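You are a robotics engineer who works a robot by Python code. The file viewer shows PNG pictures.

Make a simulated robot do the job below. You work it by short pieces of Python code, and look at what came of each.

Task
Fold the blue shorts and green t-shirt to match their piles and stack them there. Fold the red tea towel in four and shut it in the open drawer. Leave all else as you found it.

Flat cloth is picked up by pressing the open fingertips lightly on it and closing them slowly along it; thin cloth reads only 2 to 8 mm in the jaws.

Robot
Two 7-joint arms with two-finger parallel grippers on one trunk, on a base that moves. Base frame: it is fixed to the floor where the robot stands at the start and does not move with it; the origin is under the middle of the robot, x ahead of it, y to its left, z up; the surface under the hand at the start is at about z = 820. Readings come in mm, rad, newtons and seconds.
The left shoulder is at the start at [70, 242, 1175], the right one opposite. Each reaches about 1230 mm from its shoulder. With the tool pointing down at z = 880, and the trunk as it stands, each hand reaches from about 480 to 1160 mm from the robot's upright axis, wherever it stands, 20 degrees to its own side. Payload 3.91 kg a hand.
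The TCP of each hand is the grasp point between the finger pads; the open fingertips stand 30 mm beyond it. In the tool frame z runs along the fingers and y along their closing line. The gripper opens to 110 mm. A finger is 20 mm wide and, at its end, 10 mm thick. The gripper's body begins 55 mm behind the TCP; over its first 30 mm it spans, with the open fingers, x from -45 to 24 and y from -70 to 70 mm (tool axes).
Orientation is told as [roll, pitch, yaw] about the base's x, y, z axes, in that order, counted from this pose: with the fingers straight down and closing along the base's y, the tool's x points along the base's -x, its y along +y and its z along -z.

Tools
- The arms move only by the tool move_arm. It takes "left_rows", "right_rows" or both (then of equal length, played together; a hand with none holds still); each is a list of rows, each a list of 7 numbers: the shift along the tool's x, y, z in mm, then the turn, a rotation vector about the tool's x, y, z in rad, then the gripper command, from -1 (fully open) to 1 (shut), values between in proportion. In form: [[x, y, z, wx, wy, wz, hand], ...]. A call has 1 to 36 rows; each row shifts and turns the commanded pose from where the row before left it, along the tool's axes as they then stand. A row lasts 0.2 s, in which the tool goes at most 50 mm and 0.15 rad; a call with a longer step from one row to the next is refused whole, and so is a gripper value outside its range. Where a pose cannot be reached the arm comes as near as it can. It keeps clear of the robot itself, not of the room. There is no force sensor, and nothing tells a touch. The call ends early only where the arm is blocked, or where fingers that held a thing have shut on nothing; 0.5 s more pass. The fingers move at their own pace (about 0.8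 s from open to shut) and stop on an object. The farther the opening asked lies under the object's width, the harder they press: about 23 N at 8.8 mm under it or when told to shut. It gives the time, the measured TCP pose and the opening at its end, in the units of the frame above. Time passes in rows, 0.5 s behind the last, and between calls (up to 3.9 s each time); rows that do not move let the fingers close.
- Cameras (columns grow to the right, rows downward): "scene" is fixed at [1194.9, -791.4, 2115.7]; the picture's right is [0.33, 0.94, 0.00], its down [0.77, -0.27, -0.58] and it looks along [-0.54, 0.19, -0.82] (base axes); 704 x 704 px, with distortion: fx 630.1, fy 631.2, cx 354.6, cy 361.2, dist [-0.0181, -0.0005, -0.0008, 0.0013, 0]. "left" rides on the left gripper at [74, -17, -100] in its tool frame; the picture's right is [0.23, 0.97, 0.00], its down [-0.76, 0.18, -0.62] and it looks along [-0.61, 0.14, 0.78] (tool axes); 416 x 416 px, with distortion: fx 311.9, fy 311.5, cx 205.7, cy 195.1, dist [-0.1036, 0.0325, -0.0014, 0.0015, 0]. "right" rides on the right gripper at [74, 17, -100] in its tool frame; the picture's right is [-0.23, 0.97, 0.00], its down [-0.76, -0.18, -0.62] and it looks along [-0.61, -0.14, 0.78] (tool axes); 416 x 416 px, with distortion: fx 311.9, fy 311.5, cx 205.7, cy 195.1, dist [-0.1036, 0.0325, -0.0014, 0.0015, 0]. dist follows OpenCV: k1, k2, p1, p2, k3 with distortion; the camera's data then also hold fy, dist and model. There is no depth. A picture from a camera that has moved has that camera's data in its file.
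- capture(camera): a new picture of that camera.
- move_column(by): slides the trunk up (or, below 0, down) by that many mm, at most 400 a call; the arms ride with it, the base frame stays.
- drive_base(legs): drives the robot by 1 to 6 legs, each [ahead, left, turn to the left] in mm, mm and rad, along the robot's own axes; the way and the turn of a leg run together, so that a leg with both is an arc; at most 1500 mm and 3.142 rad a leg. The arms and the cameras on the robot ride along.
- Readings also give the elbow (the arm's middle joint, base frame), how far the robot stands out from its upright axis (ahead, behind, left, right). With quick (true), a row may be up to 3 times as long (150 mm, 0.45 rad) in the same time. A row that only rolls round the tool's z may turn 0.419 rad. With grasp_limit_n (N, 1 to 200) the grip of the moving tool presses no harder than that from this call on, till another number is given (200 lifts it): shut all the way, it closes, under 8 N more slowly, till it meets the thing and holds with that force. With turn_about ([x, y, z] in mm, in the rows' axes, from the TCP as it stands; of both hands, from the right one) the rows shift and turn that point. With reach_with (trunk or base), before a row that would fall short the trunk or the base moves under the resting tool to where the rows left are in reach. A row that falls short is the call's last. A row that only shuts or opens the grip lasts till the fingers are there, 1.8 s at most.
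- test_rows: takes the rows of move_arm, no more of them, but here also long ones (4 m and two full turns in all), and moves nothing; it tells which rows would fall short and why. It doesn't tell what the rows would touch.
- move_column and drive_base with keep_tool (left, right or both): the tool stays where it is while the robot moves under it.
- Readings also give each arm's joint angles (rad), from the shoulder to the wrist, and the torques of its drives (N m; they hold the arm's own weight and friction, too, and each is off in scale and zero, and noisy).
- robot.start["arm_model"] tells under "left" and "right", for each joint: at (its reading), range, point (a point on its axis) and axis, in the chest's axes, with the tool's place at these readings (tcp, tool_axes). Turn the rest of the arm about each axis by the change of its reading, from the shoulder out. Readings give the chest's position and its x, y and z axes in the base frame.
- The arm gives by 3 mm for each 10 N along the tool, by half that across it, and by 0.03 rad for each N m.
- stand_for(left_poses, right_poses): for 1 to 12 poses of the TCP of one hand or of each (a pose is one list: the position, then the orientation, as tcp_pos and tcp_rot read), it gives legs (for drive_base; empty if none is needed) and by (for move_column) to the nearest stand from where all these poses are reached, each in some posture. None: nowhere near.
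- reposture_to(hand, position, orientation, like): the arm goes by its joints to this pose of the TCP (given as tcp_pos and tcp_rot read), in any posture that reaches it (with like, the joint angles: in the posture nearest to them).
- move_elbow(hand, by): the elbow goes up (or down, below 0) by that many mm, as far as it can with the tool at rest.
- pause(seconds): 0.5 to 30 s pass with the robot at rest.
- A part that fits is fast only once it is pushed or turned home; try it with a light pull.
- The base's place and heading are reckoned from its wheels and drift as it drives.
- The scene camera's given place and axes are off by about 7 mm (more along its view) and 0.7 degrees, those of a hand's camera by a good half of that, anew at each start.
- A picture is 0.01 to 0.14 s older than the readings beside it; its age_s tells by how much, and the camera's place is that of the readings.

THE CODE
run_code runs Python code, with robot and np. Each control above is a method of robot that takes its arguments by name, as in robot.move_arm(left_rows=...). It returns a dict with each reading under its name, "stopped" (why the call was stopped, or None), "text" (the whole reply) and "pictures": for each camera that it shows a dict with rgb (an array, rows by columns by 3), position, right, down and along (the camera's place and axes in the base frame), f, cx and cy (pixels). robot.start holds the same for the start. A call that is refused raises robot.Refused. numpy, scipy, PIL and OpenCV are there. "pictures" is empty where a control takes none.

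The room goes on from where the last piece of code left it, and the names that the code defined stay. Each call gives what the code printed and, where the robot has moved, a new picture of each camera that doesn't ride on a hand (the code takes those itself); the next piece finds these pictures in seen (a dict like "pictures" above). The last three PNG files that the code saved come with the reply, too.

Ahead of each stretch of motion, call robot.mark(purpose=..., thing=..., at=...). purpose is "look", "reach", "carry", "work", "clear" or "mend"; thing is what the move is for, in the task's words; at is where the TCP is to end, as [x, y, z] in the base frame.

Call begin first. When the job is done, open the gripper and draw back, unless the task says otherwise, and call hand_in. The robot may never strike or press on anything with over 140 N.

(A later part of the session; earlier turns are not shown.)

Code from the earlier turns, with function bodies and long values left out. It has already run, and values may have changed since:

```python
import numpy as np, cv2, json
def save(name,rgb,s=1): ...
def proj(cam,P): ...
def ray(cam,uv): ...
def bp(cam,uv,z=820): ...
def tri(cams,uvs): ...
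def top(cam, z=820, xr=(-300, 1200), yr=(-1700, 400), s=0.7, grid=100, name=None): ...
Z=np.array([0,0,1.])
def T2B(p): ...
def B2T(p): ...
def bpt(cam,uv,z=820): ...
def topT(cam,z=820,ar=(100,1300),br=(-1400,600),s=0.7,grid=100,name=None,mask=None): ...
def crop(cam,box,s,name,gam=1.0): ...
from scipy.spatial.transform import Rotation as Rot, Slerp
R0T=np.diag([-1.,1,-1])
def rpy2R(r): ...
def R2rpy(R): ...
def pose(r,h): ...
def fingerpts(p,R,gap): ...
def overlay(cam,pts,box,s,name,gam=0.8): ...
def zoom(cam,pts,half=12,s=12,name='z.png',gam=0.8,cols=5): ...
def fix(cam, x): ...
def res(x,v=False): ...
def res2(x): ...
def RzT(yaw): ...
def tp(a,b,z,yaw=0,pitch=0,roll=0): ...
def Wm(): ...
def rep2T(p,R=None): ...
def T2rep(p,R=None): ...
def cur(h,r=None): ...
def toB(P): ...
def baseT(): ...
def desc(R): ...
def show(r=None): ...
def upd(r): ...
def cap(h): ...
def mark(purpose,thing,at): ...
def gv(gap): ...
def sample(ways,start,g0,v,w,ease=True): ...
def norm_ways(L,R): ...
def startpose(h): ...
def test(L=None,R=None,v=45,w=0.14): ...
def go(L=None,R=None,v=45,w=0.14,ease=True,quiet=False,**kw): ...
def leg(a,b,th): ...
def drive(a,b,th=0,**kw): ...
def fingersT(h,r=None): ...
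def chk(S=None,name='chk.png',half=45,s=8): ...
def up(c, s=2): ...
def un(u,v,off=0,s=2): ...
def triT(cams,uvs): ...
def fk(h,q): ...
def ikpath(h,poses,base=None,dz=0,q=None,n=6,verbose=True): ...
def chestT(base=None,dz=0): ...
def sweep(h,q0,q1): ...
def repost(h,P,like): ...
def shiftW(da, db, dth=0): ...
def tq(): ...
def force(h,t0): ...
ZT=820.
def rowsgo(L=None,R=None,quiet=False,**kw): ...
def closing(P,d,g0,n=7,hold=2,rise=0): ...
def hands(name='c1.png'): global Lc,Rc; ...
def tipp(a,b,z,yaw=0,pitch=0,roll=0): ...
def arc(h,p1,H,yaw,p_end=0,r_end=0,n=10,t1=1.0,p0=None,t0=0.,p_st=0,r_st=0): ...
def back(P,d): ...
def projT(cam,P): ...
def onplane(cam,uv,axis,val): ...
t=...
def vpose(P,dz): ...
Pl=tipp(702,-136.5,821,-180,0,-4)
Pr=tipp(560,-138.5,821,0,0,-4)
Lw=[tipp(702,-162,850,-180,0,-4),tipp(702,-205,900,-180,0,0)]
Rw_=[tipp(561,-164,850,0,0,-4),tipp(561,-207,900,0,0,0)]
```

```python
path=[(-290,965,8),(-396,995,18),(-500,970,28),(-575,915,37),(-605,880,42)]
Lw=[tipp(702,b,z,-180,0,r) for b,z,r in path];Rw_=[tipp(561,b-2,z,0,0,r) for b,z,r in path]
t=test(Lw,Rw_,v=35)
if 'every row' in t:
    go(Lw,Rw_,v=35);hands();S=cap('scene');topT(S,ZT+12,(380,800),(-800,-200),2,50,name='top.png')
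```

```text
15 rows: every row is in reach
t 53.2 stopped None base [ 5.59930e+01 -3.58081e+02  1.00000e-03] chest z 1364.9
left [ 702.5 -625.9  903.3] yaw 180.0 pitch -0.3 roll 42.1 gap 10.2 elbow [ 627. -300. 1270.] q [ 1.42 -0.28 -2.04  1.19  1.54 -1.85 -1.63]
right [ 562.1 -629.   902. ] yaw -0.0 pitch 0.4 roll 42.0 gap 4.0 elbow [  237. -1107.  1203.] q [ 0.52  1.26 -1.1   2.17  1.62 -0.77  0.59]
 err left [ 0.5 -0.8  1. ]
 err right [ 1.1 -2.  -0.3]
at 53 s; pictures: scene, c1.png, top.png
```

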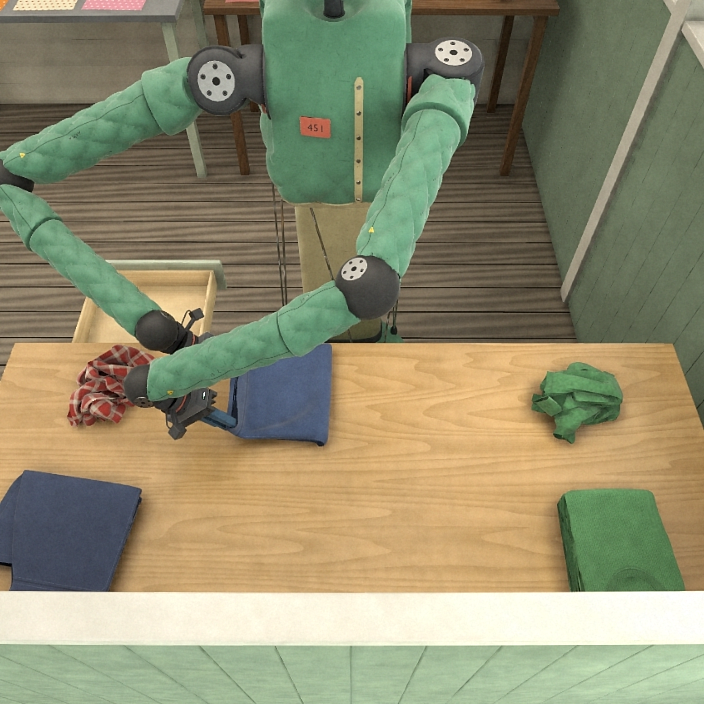

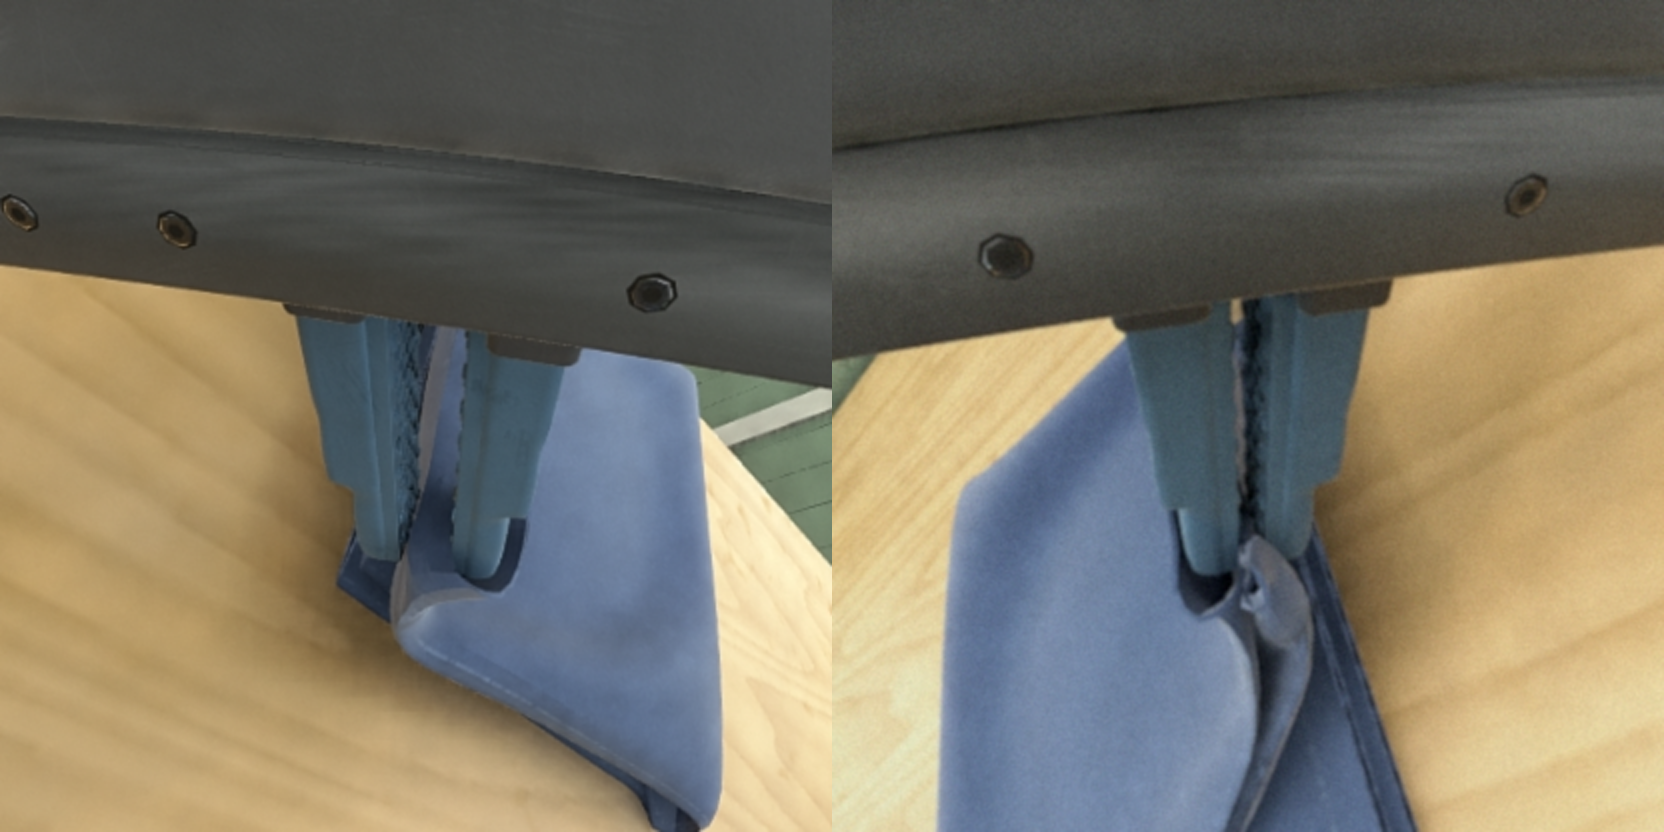

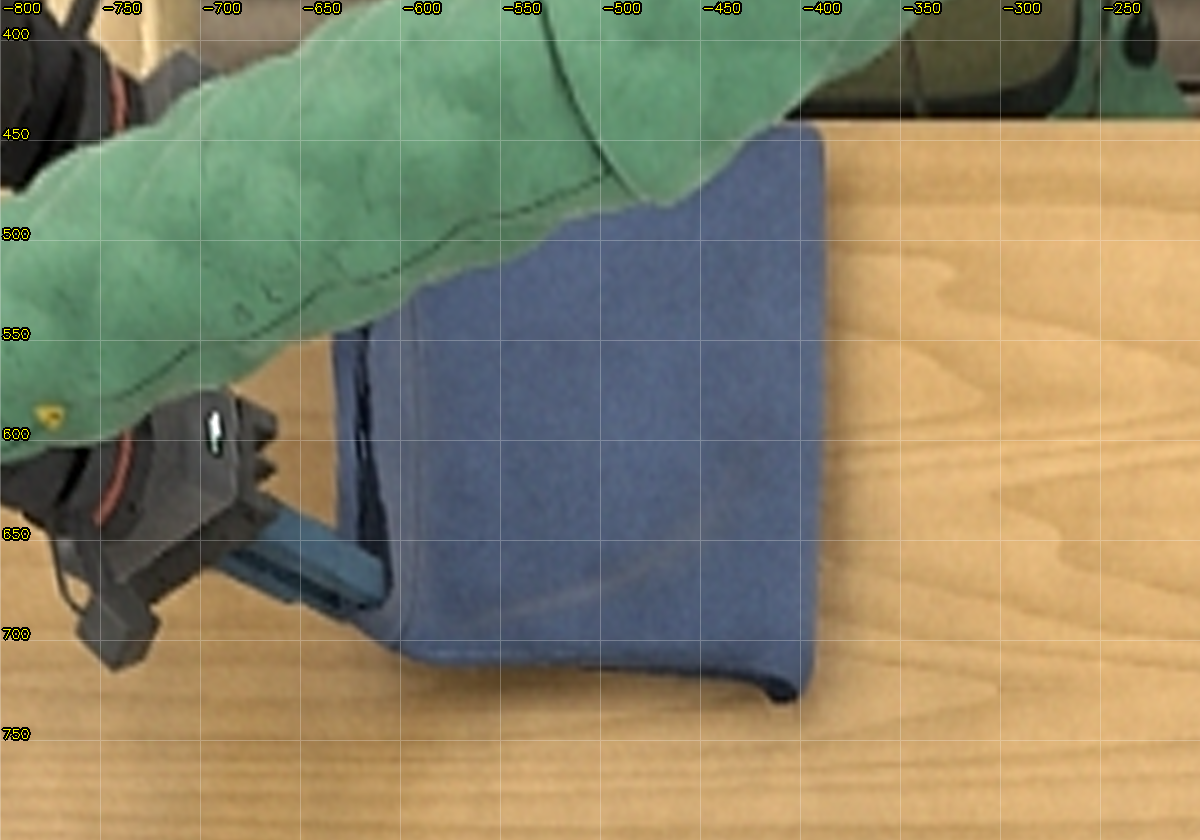

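```python
print(bpt(Lc,un(337,585),824),bpt(Rc,[un(1315,522,832),un(1420,830,832)],823))
Pl=tipp(703,-625,842,-180,0,48);Pr=tipp(562,-625,842,0,0,48)
def rel(P,g1=22,d=40,lift=12): return [(back(P,2),gv(g1)),(vpose(back(P,d),lift),gv(g1+4))]
t=test([Pl]+rel(Pl),[Pr]+rel(Pr),v=[20,1,14])
if 'every row' in t:
    go([Pl],[Pr],v=20,quiet=True);mark('clear','blue shorts',rel(Pr)[-1][0][0]);go(rel(Pl),rel(Pr),v=[1,14]);hands();S=cap('scene');topT(S,ZT+12,(380,800),(-800,-200),2,50,name='top.png')
```

```text
[[ 698.79730985 -595.5407992   824.        ]] [[ 588.3871556  -596.1753567   823.        ]
 [ 497.13405833 -596.89742873  823.        ]]
9 rows: left hand would fall short: row 8, 9 (row 8: the arm would meet the robot's body; short by 17.0 mm and 0.0 rad; the last pose is in reach with the trunk moved by -50.0 mm; with reach_with the robot looks for a place from which the rows are in reach)
at 53 s; pictures: scene
```

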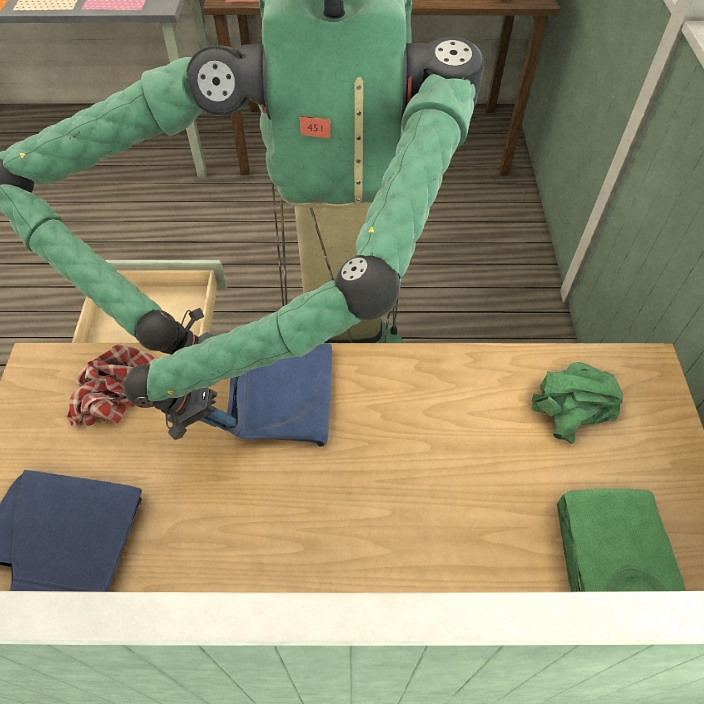

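```python
Pl=tipp(703,-625,842,-180,0,44);Pr=tipp(562,-625,842,0,0,46)
Lr=[(back(Pl,2),gv(22)),(tipp(703,-652,872,-180,0,32),gv(26)),tipp(703,-645,910,-180,0,22)]
Rr=[(back(Pr,2),gv(22)),(tipp(562,-654,872,0,0,38),gv(26)),tipp(562,-645,910,0,0,25)]
t=test([Pl]+Lr,[Pr]+Rr,v=[20,1,14,25])
if 'every row' in t:
    go([Pl],[Pr],v=20,quiet=True);mark('clear','blue shorts',Rr[-1][0]);go(Lr,Rr,v=[1,14,25]);hands();S=cap('scene');topT(S,ZT+12,(380,800),(-800,-200),2,50,name='top.png')
```

```text
10 rows: every row is in reach
t 62.1 stopped None base [ 5.59930e+01 -3.58081e+02  1.00000e-03] chest z 1364.1
left [ 702.4 -655.2  938.5] yaw 179.9 pitch 0.0 roll 22.0 gap 26.8 elbow [ 645. -250. 1289.] q [ 1.45 -0.18 -1.91  1.34  1.51 -1.61 -1.59]
right [ 562.6 -656.5  937.8] yaw -0.2 pitch 0.1 roll 25.1 gap 27.0 elbow [  246. -1111.  1223.] q [ 0.62  1.28 -1.09  2.26  1.37 -1.04  0.86]
 err left [-0.6  1.1  0.7]
 err right [0.6 1.1 0.6]
at 62 s; pictures: scene, c1.png, top.png
```

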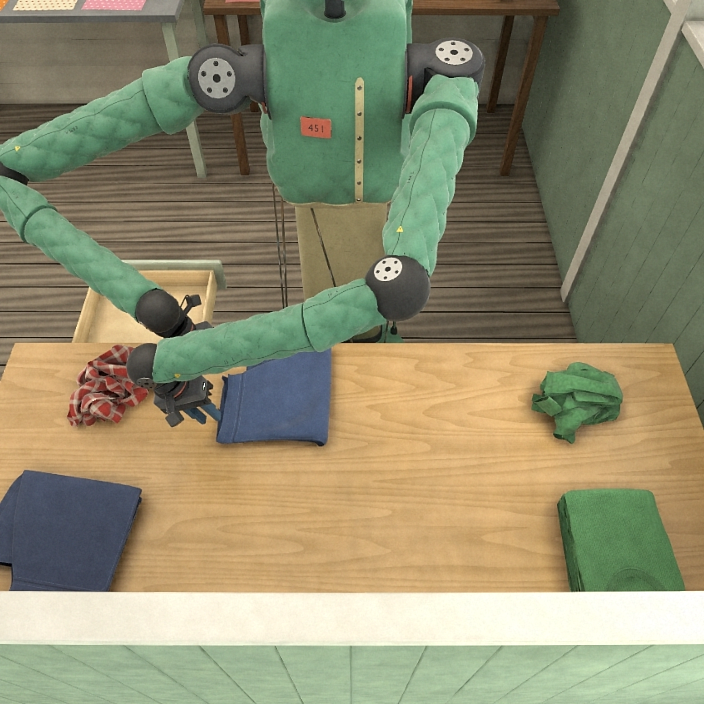

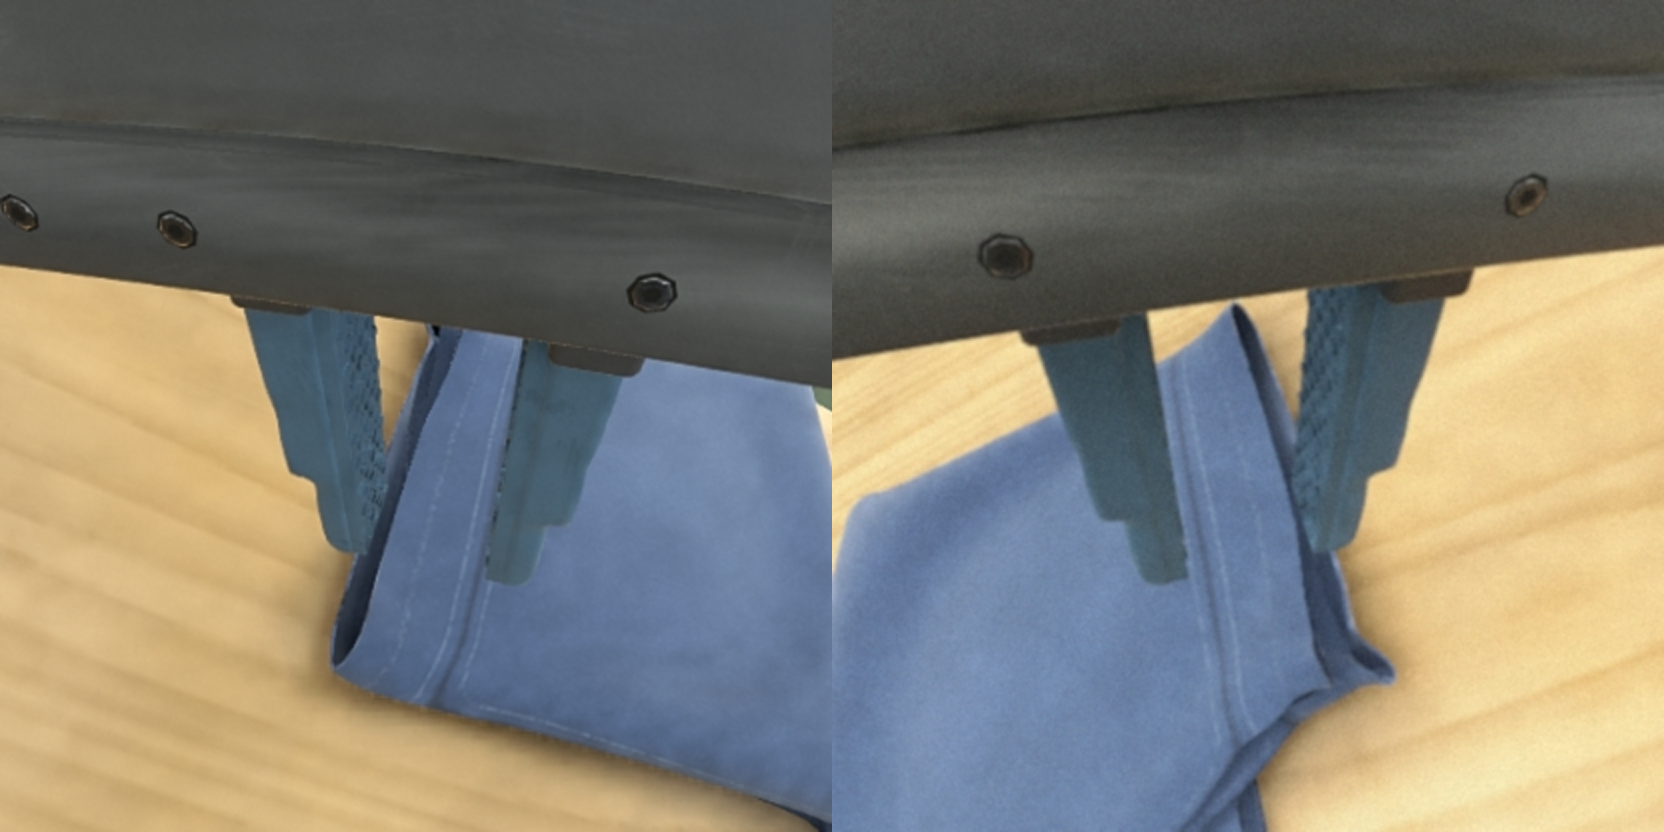

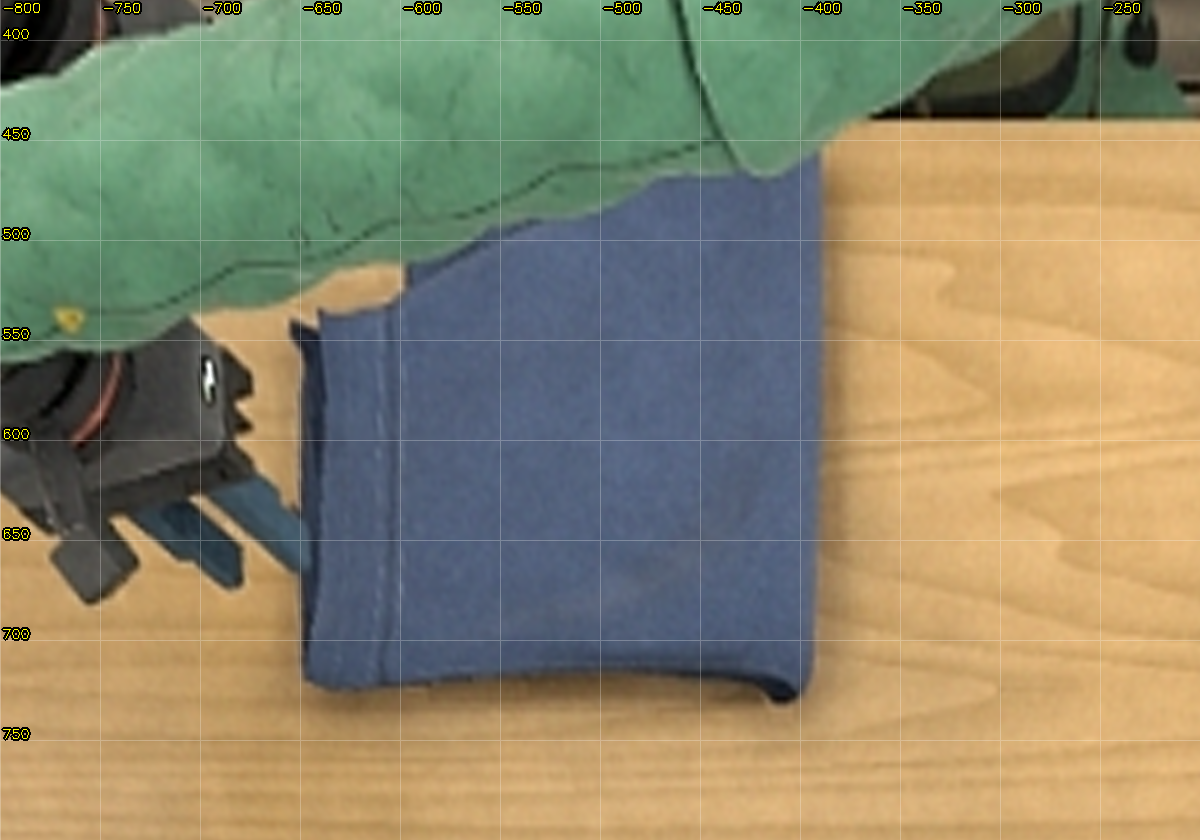

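```python
Lw=[(tipp(700,-520,915,-180,0,5),gv(45)),(tipp(695,-405,880,-180,0,-10),gv(56))]
Rw_=[(tipp(515,-520,915,0,0,8),gv(45)),(tipp(475,-403,880,0,0,-10),gv(56))]
t=test(Lw+[tipp(695,-410,826,-180,0,-10),tipp(695,-430,826,-180,0,-28),tipp(695,-540,1000,-180,0,-10),tipp(695,-580,1100,-180)],Rw_+[tipp(475,-410,826,0,0,-10),tipp(475,-430,826,0,0,-28),tipp(475,-540,1000,0,0,-10),tipp(475,-580,1100,0)])
mark('reach','blue shorts',[475,-403,856]);go(Lw,Rw_);hands();S=cap('scene')
a=topT(Lc,ZT+12,(600,800),(-520,-320),3.5,20);b=topT(Rc,ZT+12,(400,600),(-520,-320),3.5,20);save('c2.png',np.hstack([a,b]))
```

```text
21 rows: right hand would fall short: row 18, 19, 20, 21 (row 18: joint 4 at its end (1 is at the shoulder); short by 17.0 mm and 0.017 rad; the last pose is in reach with the trunk moved by -250.0 mm; with reach_with the robot looks for a place from which the rows are in reach)
t 64.9 stopped None base [ 5.59600e+01 -3.57987e+02  1.00000e-03] chest z 1364.6
left [ 695.1 -399.2  909.9] yaw 179.9 pitch -0.0 roll -9.8 gap 54.8 elbow [ 610.  103. 1261.] q [ 1.38  0.48 -1.86  1.9   1.28 -1.1  -1.66]
right [ 475.7 -397.7  908.6] yaw -0.0 pitch 0.2 roll -10.2 gap 54.8 elbow [ 498. -862. 1071.] q [ 0.9   0.57 -1.57  2.3   0.92 -1.85  1.7 ]
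 err left [0.1 0.6 0.4]
 err right [ 0.7  0.1 -0.9]
at 65 s; pictures: scene, c1.png, c2.png
```

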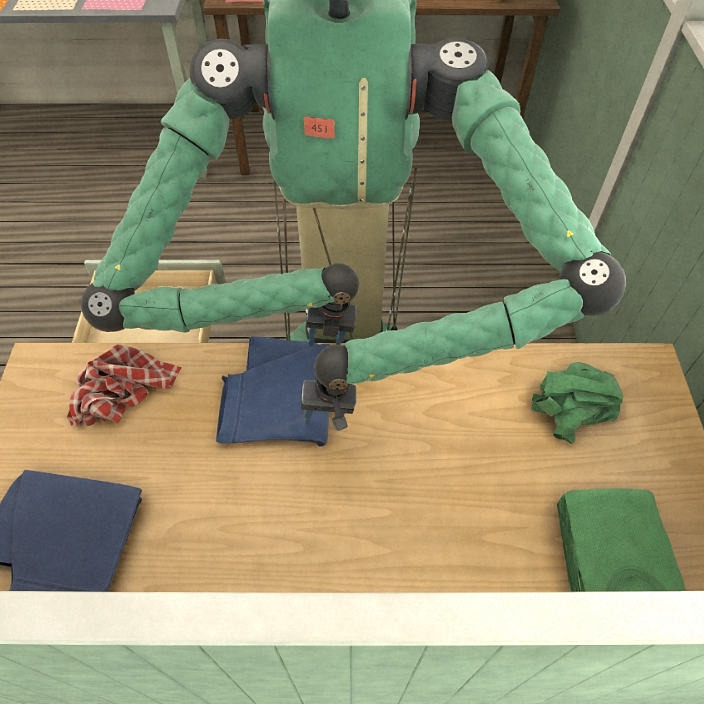

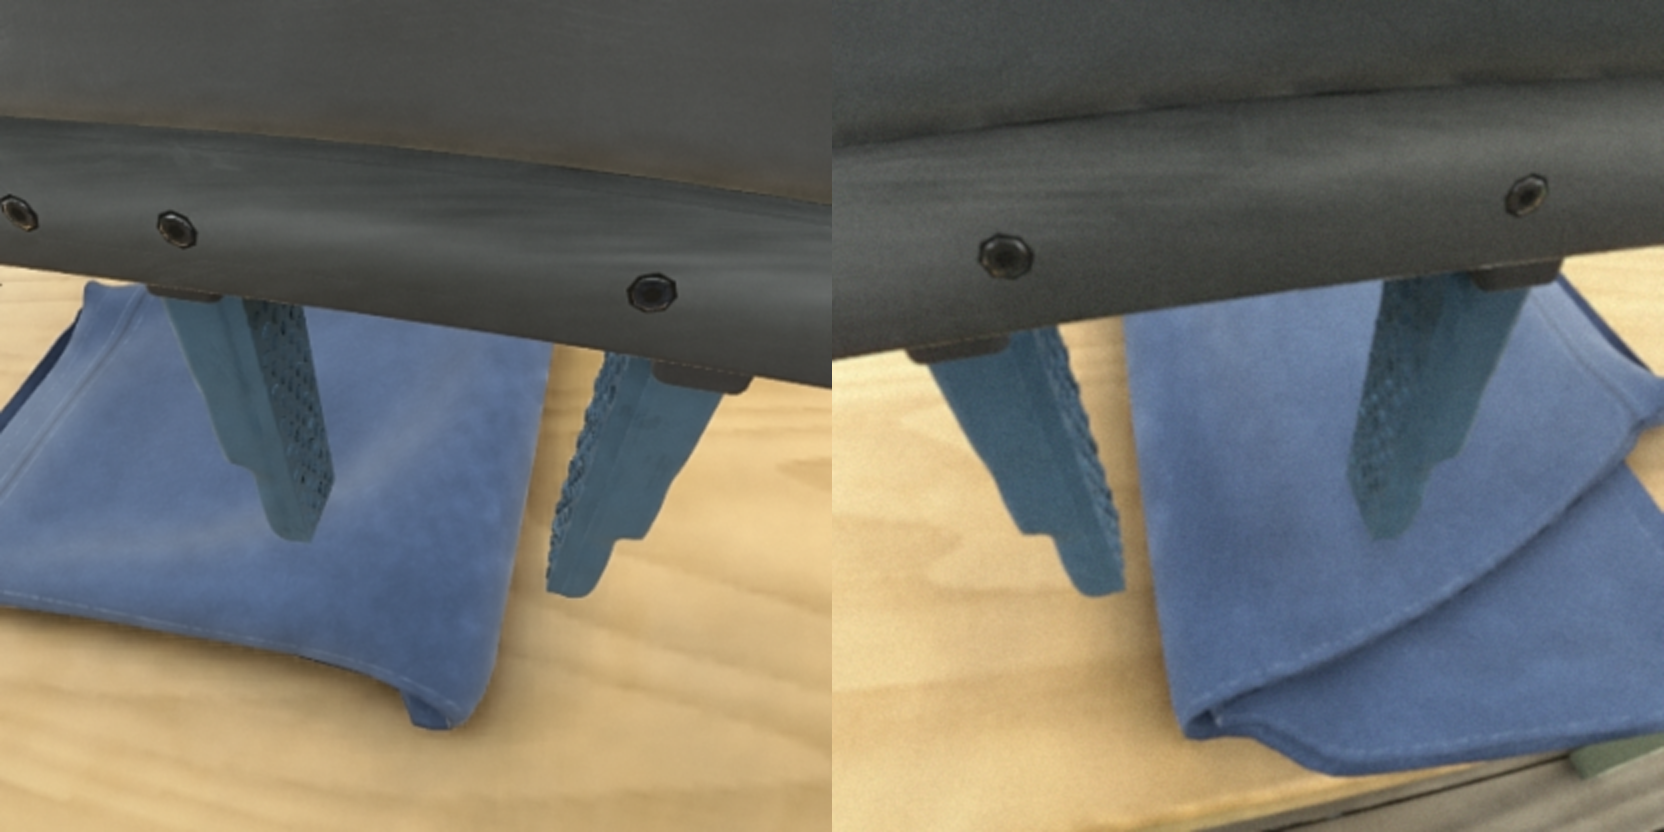

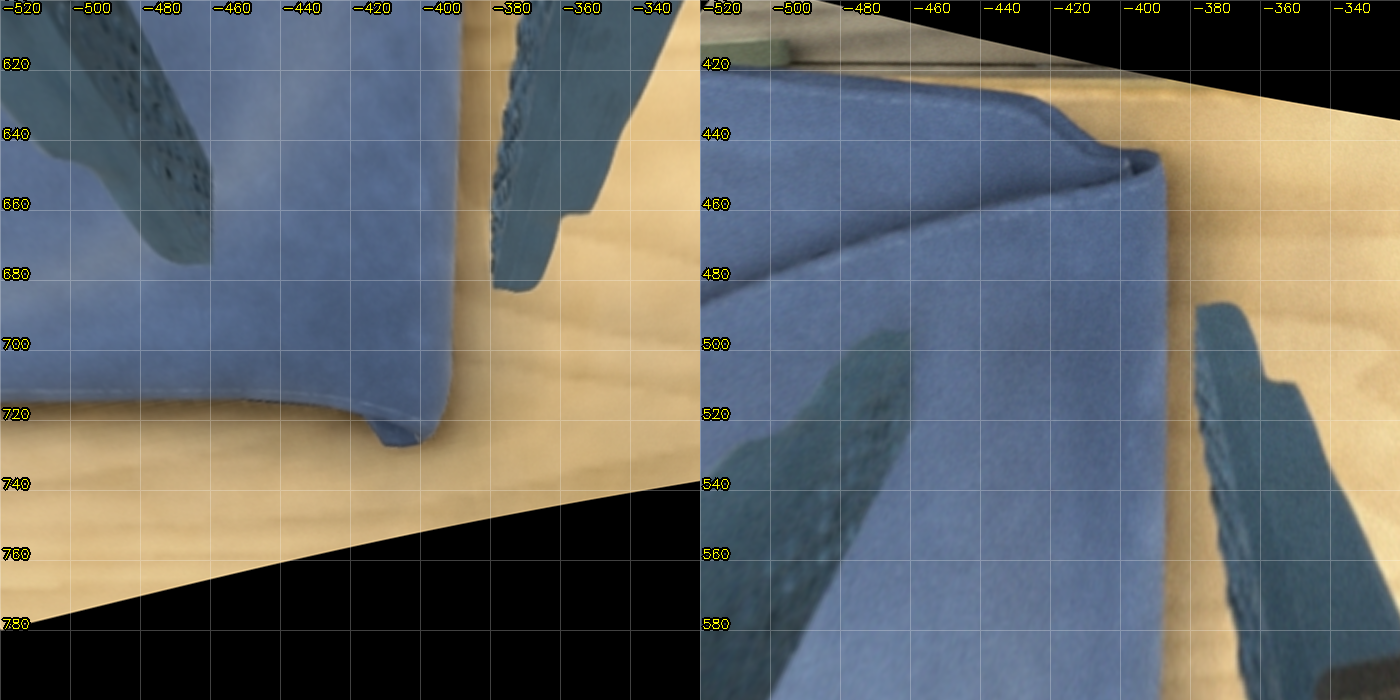

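```python
def lean(a,b,z,yaw,d,deg):
    "fingertip-centre pose; fingers lean so that they point along horizontal direction d by deg"
    d=np.array([d[0],d[1],0.]);d/=np.linalg.norm(d)
    R=Rot.from_rotvec(np.cross(d,Z)*np.radians(deg)).as_matrix()@RzT(np.radians(yaw))@R0T
    return (np.array([a,b,z],float)-30*R[:,2],R)
def scoop(edge,d,yaw,bite,th,z0=None,margin=5,press=2,gend=8,n=7,tmax=26,hold=2):
    "edge: (a,b) on the cloth's edge; d: direction into the cloth; th: pressed thickness. returns first pose, grip, rows"
    z0=ZT if z0 is None else z0
    d=np.array(d,float);d/=np.linalg.norm(d);inner=np.array(edge,float)+d*bite;g0=bite+margin;out=[]
    for i in range(n+1):
        gc=g0*(1-i/n);g=max(gc,gend);t=min(np.degrees(np.arcsin(min(1,th/(g+7)))),tmax)
        c=inner-d*g/2*np.cos(np.radians(t));z=z0+th-press-g/2*np.sin(np.radians(t))
        out.append((lean(c[0],c[1],z,yaw,d,t),gv(gc)))
    return out[0][0],out[0][1],out[1:]+[out[-1]]*hold
Pl,gl,Lr=scoop((690,-391),(0,-1),-180,46,9.5,gend=13);Pr,gr,Rr=scoop((484,-387),(0,-1),0,46,9.5,gend=13)
print([desc(x[0][1]) for x in Lr])
go([(vpose(Pl,22),gl),Pl],[(vpose(Pr,22),gr),Pr],v=[25,10]);hands('c1.png')
rowsgo(Lr,Rr);hands('c2.png');
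```

```text
['yaw 180.0 pitch -0.0 roll -10.8', 'yaw 180.0 pitch -0.0 roll -12.6', 'yaw 180.0 pitch -0.0 roll -15.2', 'yaw 180.0 pitch -0.0 roll -19.2', 'yaw 180.0 pitch -0.0 roll -26.0', 'yaw 180.0 pitch -0.0 roll -26.0', 'yaw 180.0 pitch -0.0 roll -26.0', 'yaw 180.0 pitch -0.0 roll -26.0', 'yaw 180.0 pitch -0.0 roll -26.0']
t 66.4 stopped None base [ 5.59930e+01 -3.58081e+02  1.00000e-03] chest z 1364.6
left [ 689.8 -407.   855.6] yaw 179.9 pitch -0.1 roll -9.4 gap 51.8 elbow [ 609.   86. 1229.] q [ 1.32  0.45 -1.89  1.84  1.23 -1.06 -1.66]
right [ 484.9 -402.4  855.5] yaw -0.0 pitch 0.2 roll -9.4 gap 50.5 elbow [ 497. -870. 1077.] q [ 0.92  0.58 -1.66  2.22  0.87 -1.72  1.67]
 err left [-0.2 -0.1  2.7]
 err right [0.9 0.5 2.6]
t 68.7 stopped None base [ 5.59930e+01 -3.58081e+02  1.00000e-03] chest z 1364.1
left [ 690.2 -416.9  856.1] yaw 179.7 pitch 0.1 roll -26.4 gap 8.5 elbow [ 578.  129. 1196.] q [ 1.23  0.54 -1.82  1.86  1.24 -0.81 -1.77]
right [ 485.2 -411.6  855.1] yaw -0.0 pitch 0.4 roll -26.5 gap 10.0 elbow [ 555. -815. 1114.] q [ 1.06  0.47 -1.83  2.16  1.   -1.9   1.8 ]
at 69 s; pictures: scene, c1.png, c2.png
```

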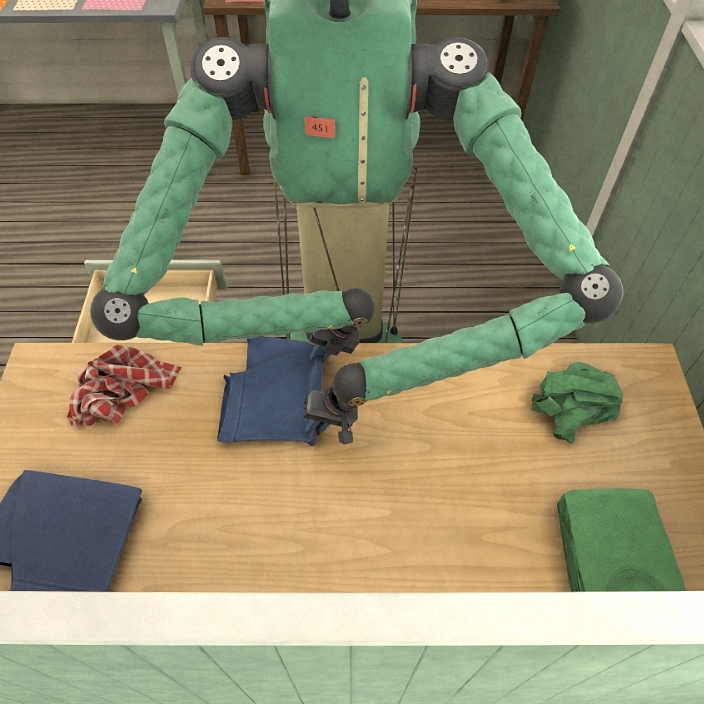

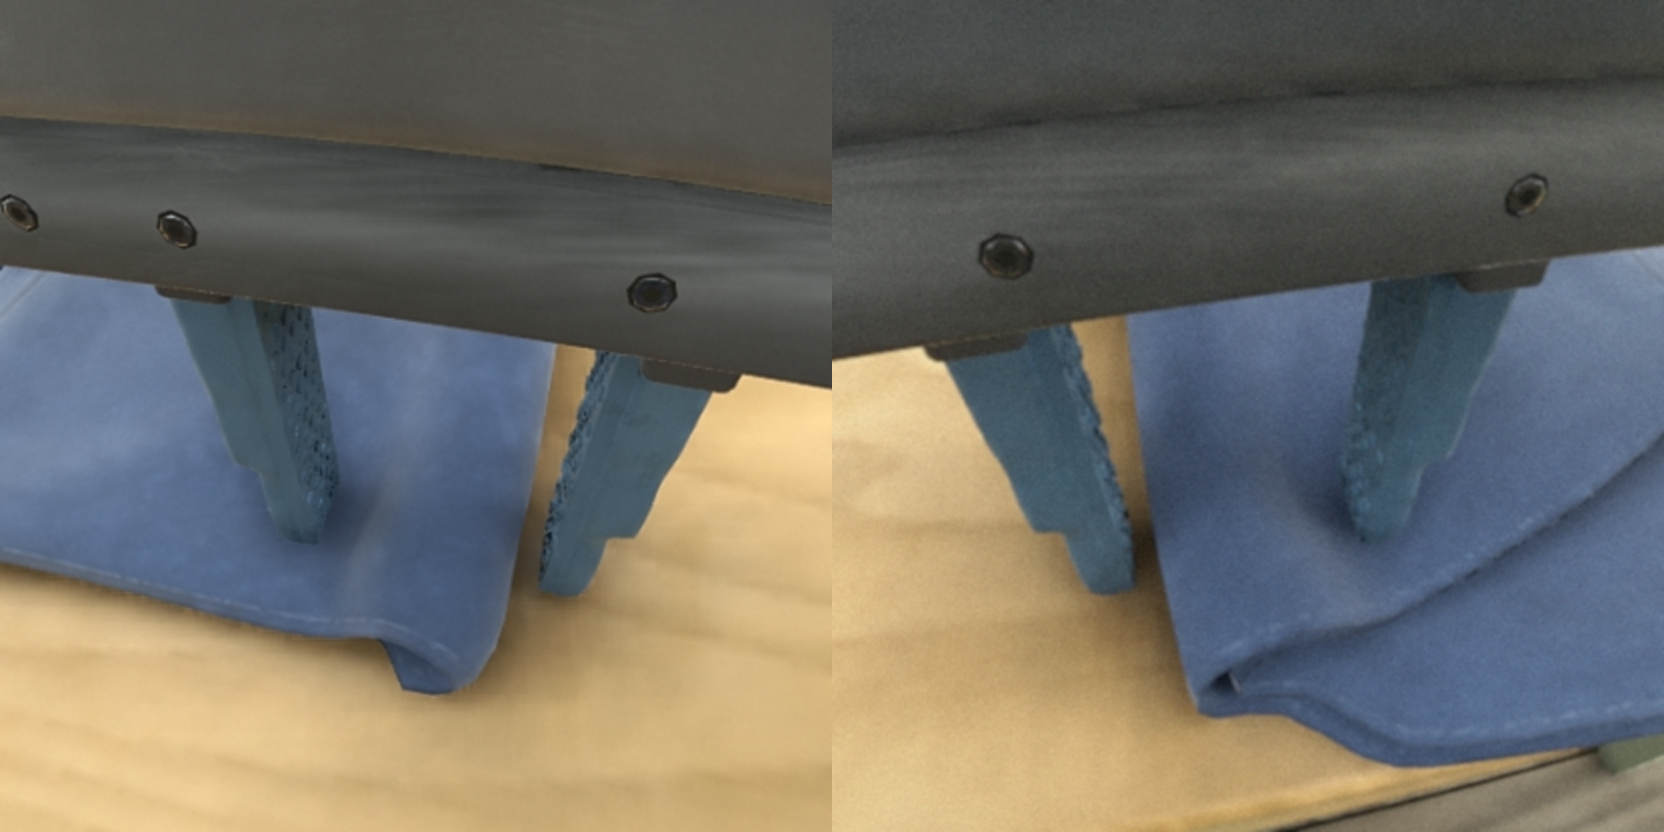

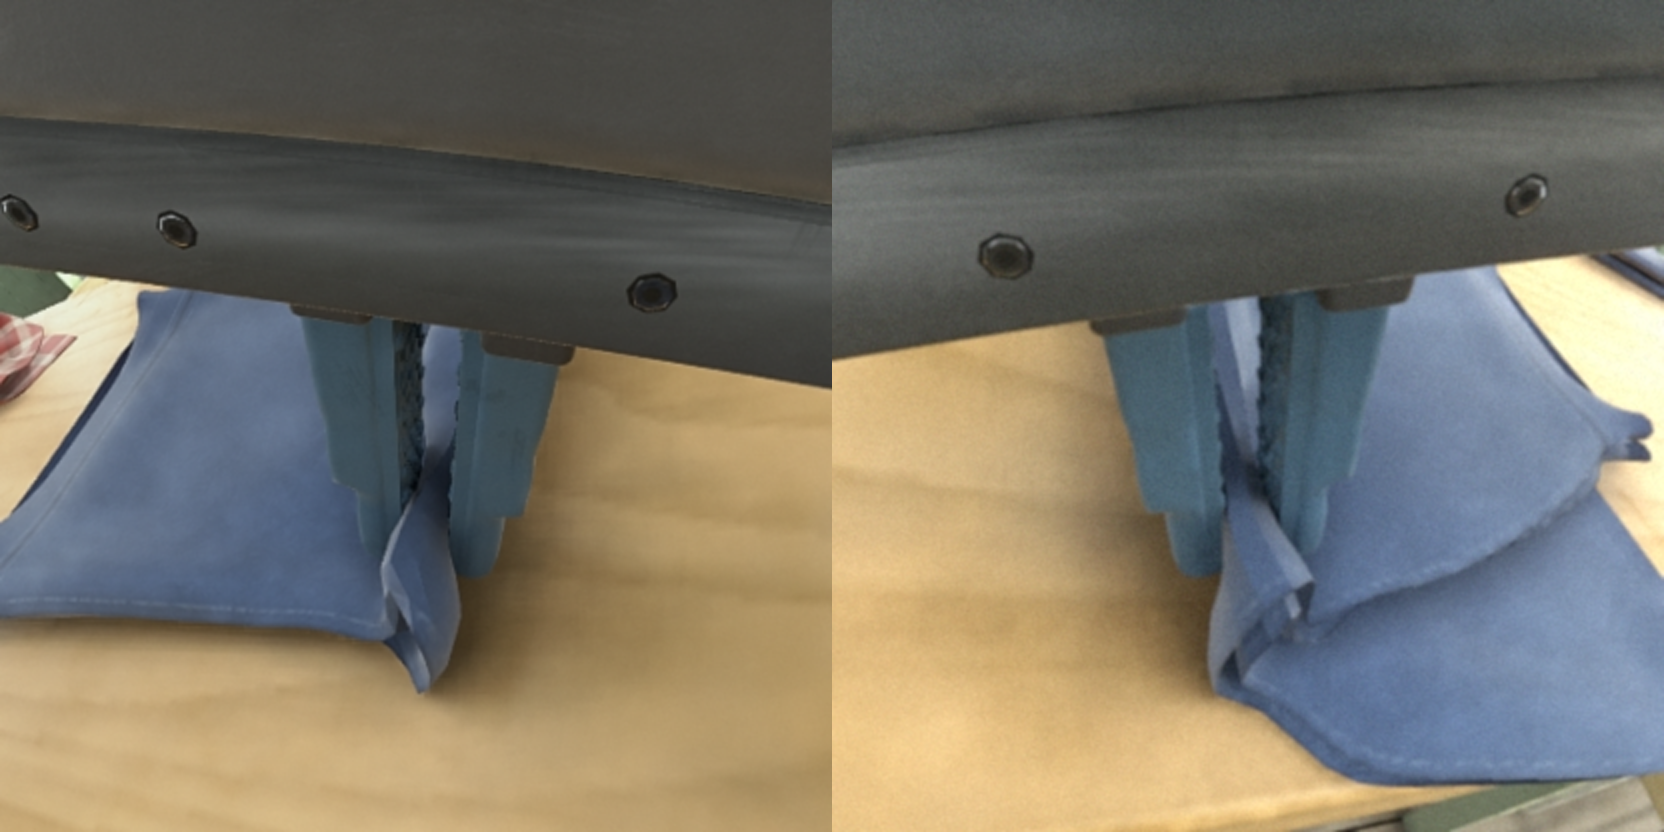

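```python
def pair(c,psi,half,lean_deg,yl=-180,yr=0,dzl=0):
    e=np.array([np.cos(np.radians(psi)),np.sin(np.radians(psi))]);d=(e[1],-e[0])
    l=np.array(c[:2])+e*half;r=np.array(c[:2])-e*half
    return lean(l[0],l[1],c[2]+dzl,yl+psi,d,lean_deg),lean(r[0],r[1],c[2]-dzl,yr+psi,d,lean_deg)
def pairs(lst,**kw):
    o=[pair(*x,**kw) for x in lst];return [x[0] for x in o],[x[1] for x in o]
Lw,Rw_=pairs([((590,-445,880),0,103,24),((610,-490,970),0,103,18),((660,-535,1070),6,103,12),((740,-540,1130),35,103,12),((810,-510,1145),72,103,15),((850,-480,1145),106,103,20)])
t=test(Lw,Rw_,v=40)
if 'every row' in t:
    mark('carry','blue shorts',[802,-1040,880]);go(Lw,Rw_,v=40);hands()
```

```text
21 rows: every row is in reach
t 73.3 stopped None base [ 5.59930e+01 -3.58081e+02  1.00000e-03] chest z 1364.0
left [ 812.1 -384.5 1174.2] yaw -72.8 pitch 19.5 roll 5.8 gap 7.5 elbow [ 625.   85. 1425.] q [ 1.7   0.45 -1.73  1.89  1.29 -1.48  0.18]
right [ 869.6 -582.6 1172.5] yaw 106.9 pitch 19.3 roll 5.8 gap 7.5 elbow [ 494. -999. 1381.] q [ 1.62  0.89 -1.64  1.9   1.34 -1.26 -0.8 ]
 err left [ 0.3 -0.7  1. ]
 err right [ 1.1 -0.7 -0.7]
at 75 s; pictures: scene, c1.png
```

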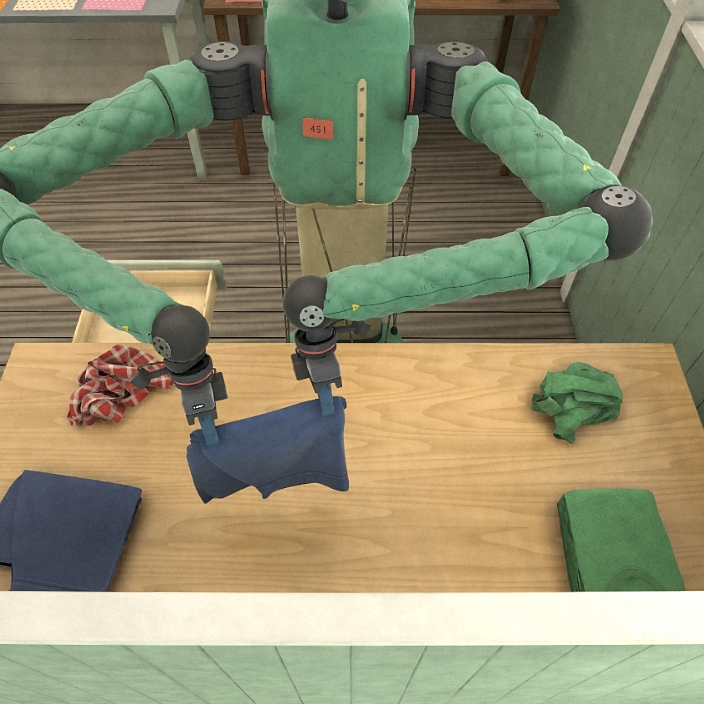

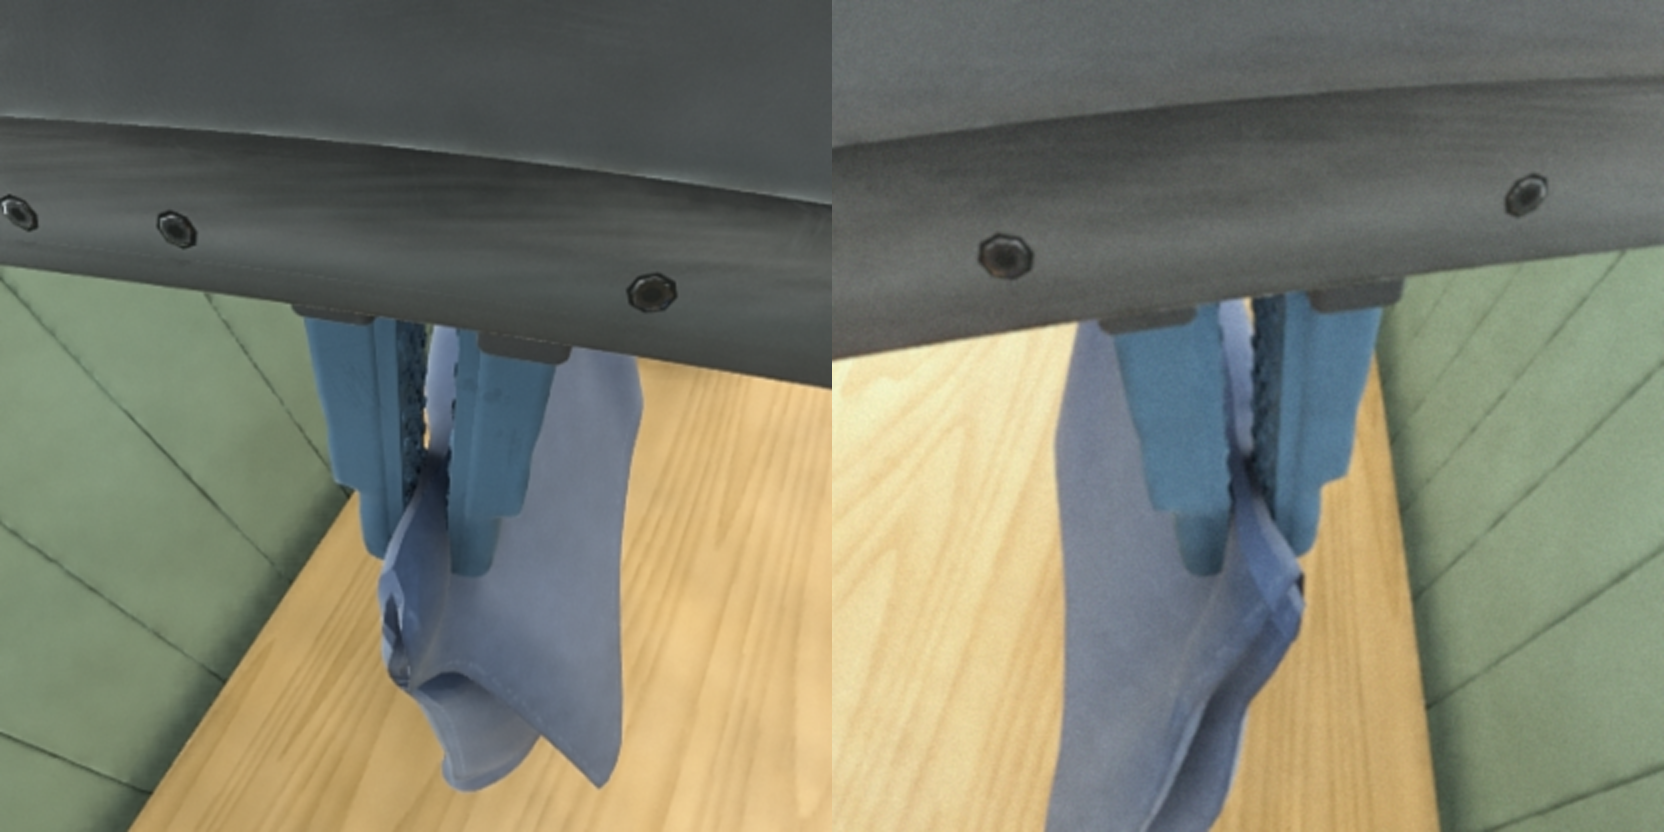

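```python
S=cap('scene');print(triT([S,Lc],[(348,490),un(452,785)]))
crop(S,(160,370,380,520),5,'c2.png',0.7)
drive(110,-450,-0.45)
S=cap('scene');chk(S);hands();
```

```text
(array([ 878.2, -347.5,  923.9]), array([2.1, 2.1]))
t 79.0 stopped None base [ 110.231 -454.367   -0.476] chest z 1364.1
left [ 771.3 -815.3 1175.4] yaw -101.3 pitch 19.6 roll -4.1 gap 7.5 elbow [ 817. -314. 1425.] q [ 1.7   0.46 -1.73  1.89  1.3  -1.48  0.18]
right [  732.6 -1017.3  1174.8] yaw 78.5 pitch 19.7 roll -4.2 gap 7.5 elbow [  210. -1223.  1382.] q [ 1.62  0.88 -1.65  1.9   1.34 -1.27 -0.8 ]
left 43 345
right 0 327
at 81 s; pictures: scene, c2.png, chk.png, c1.png
```

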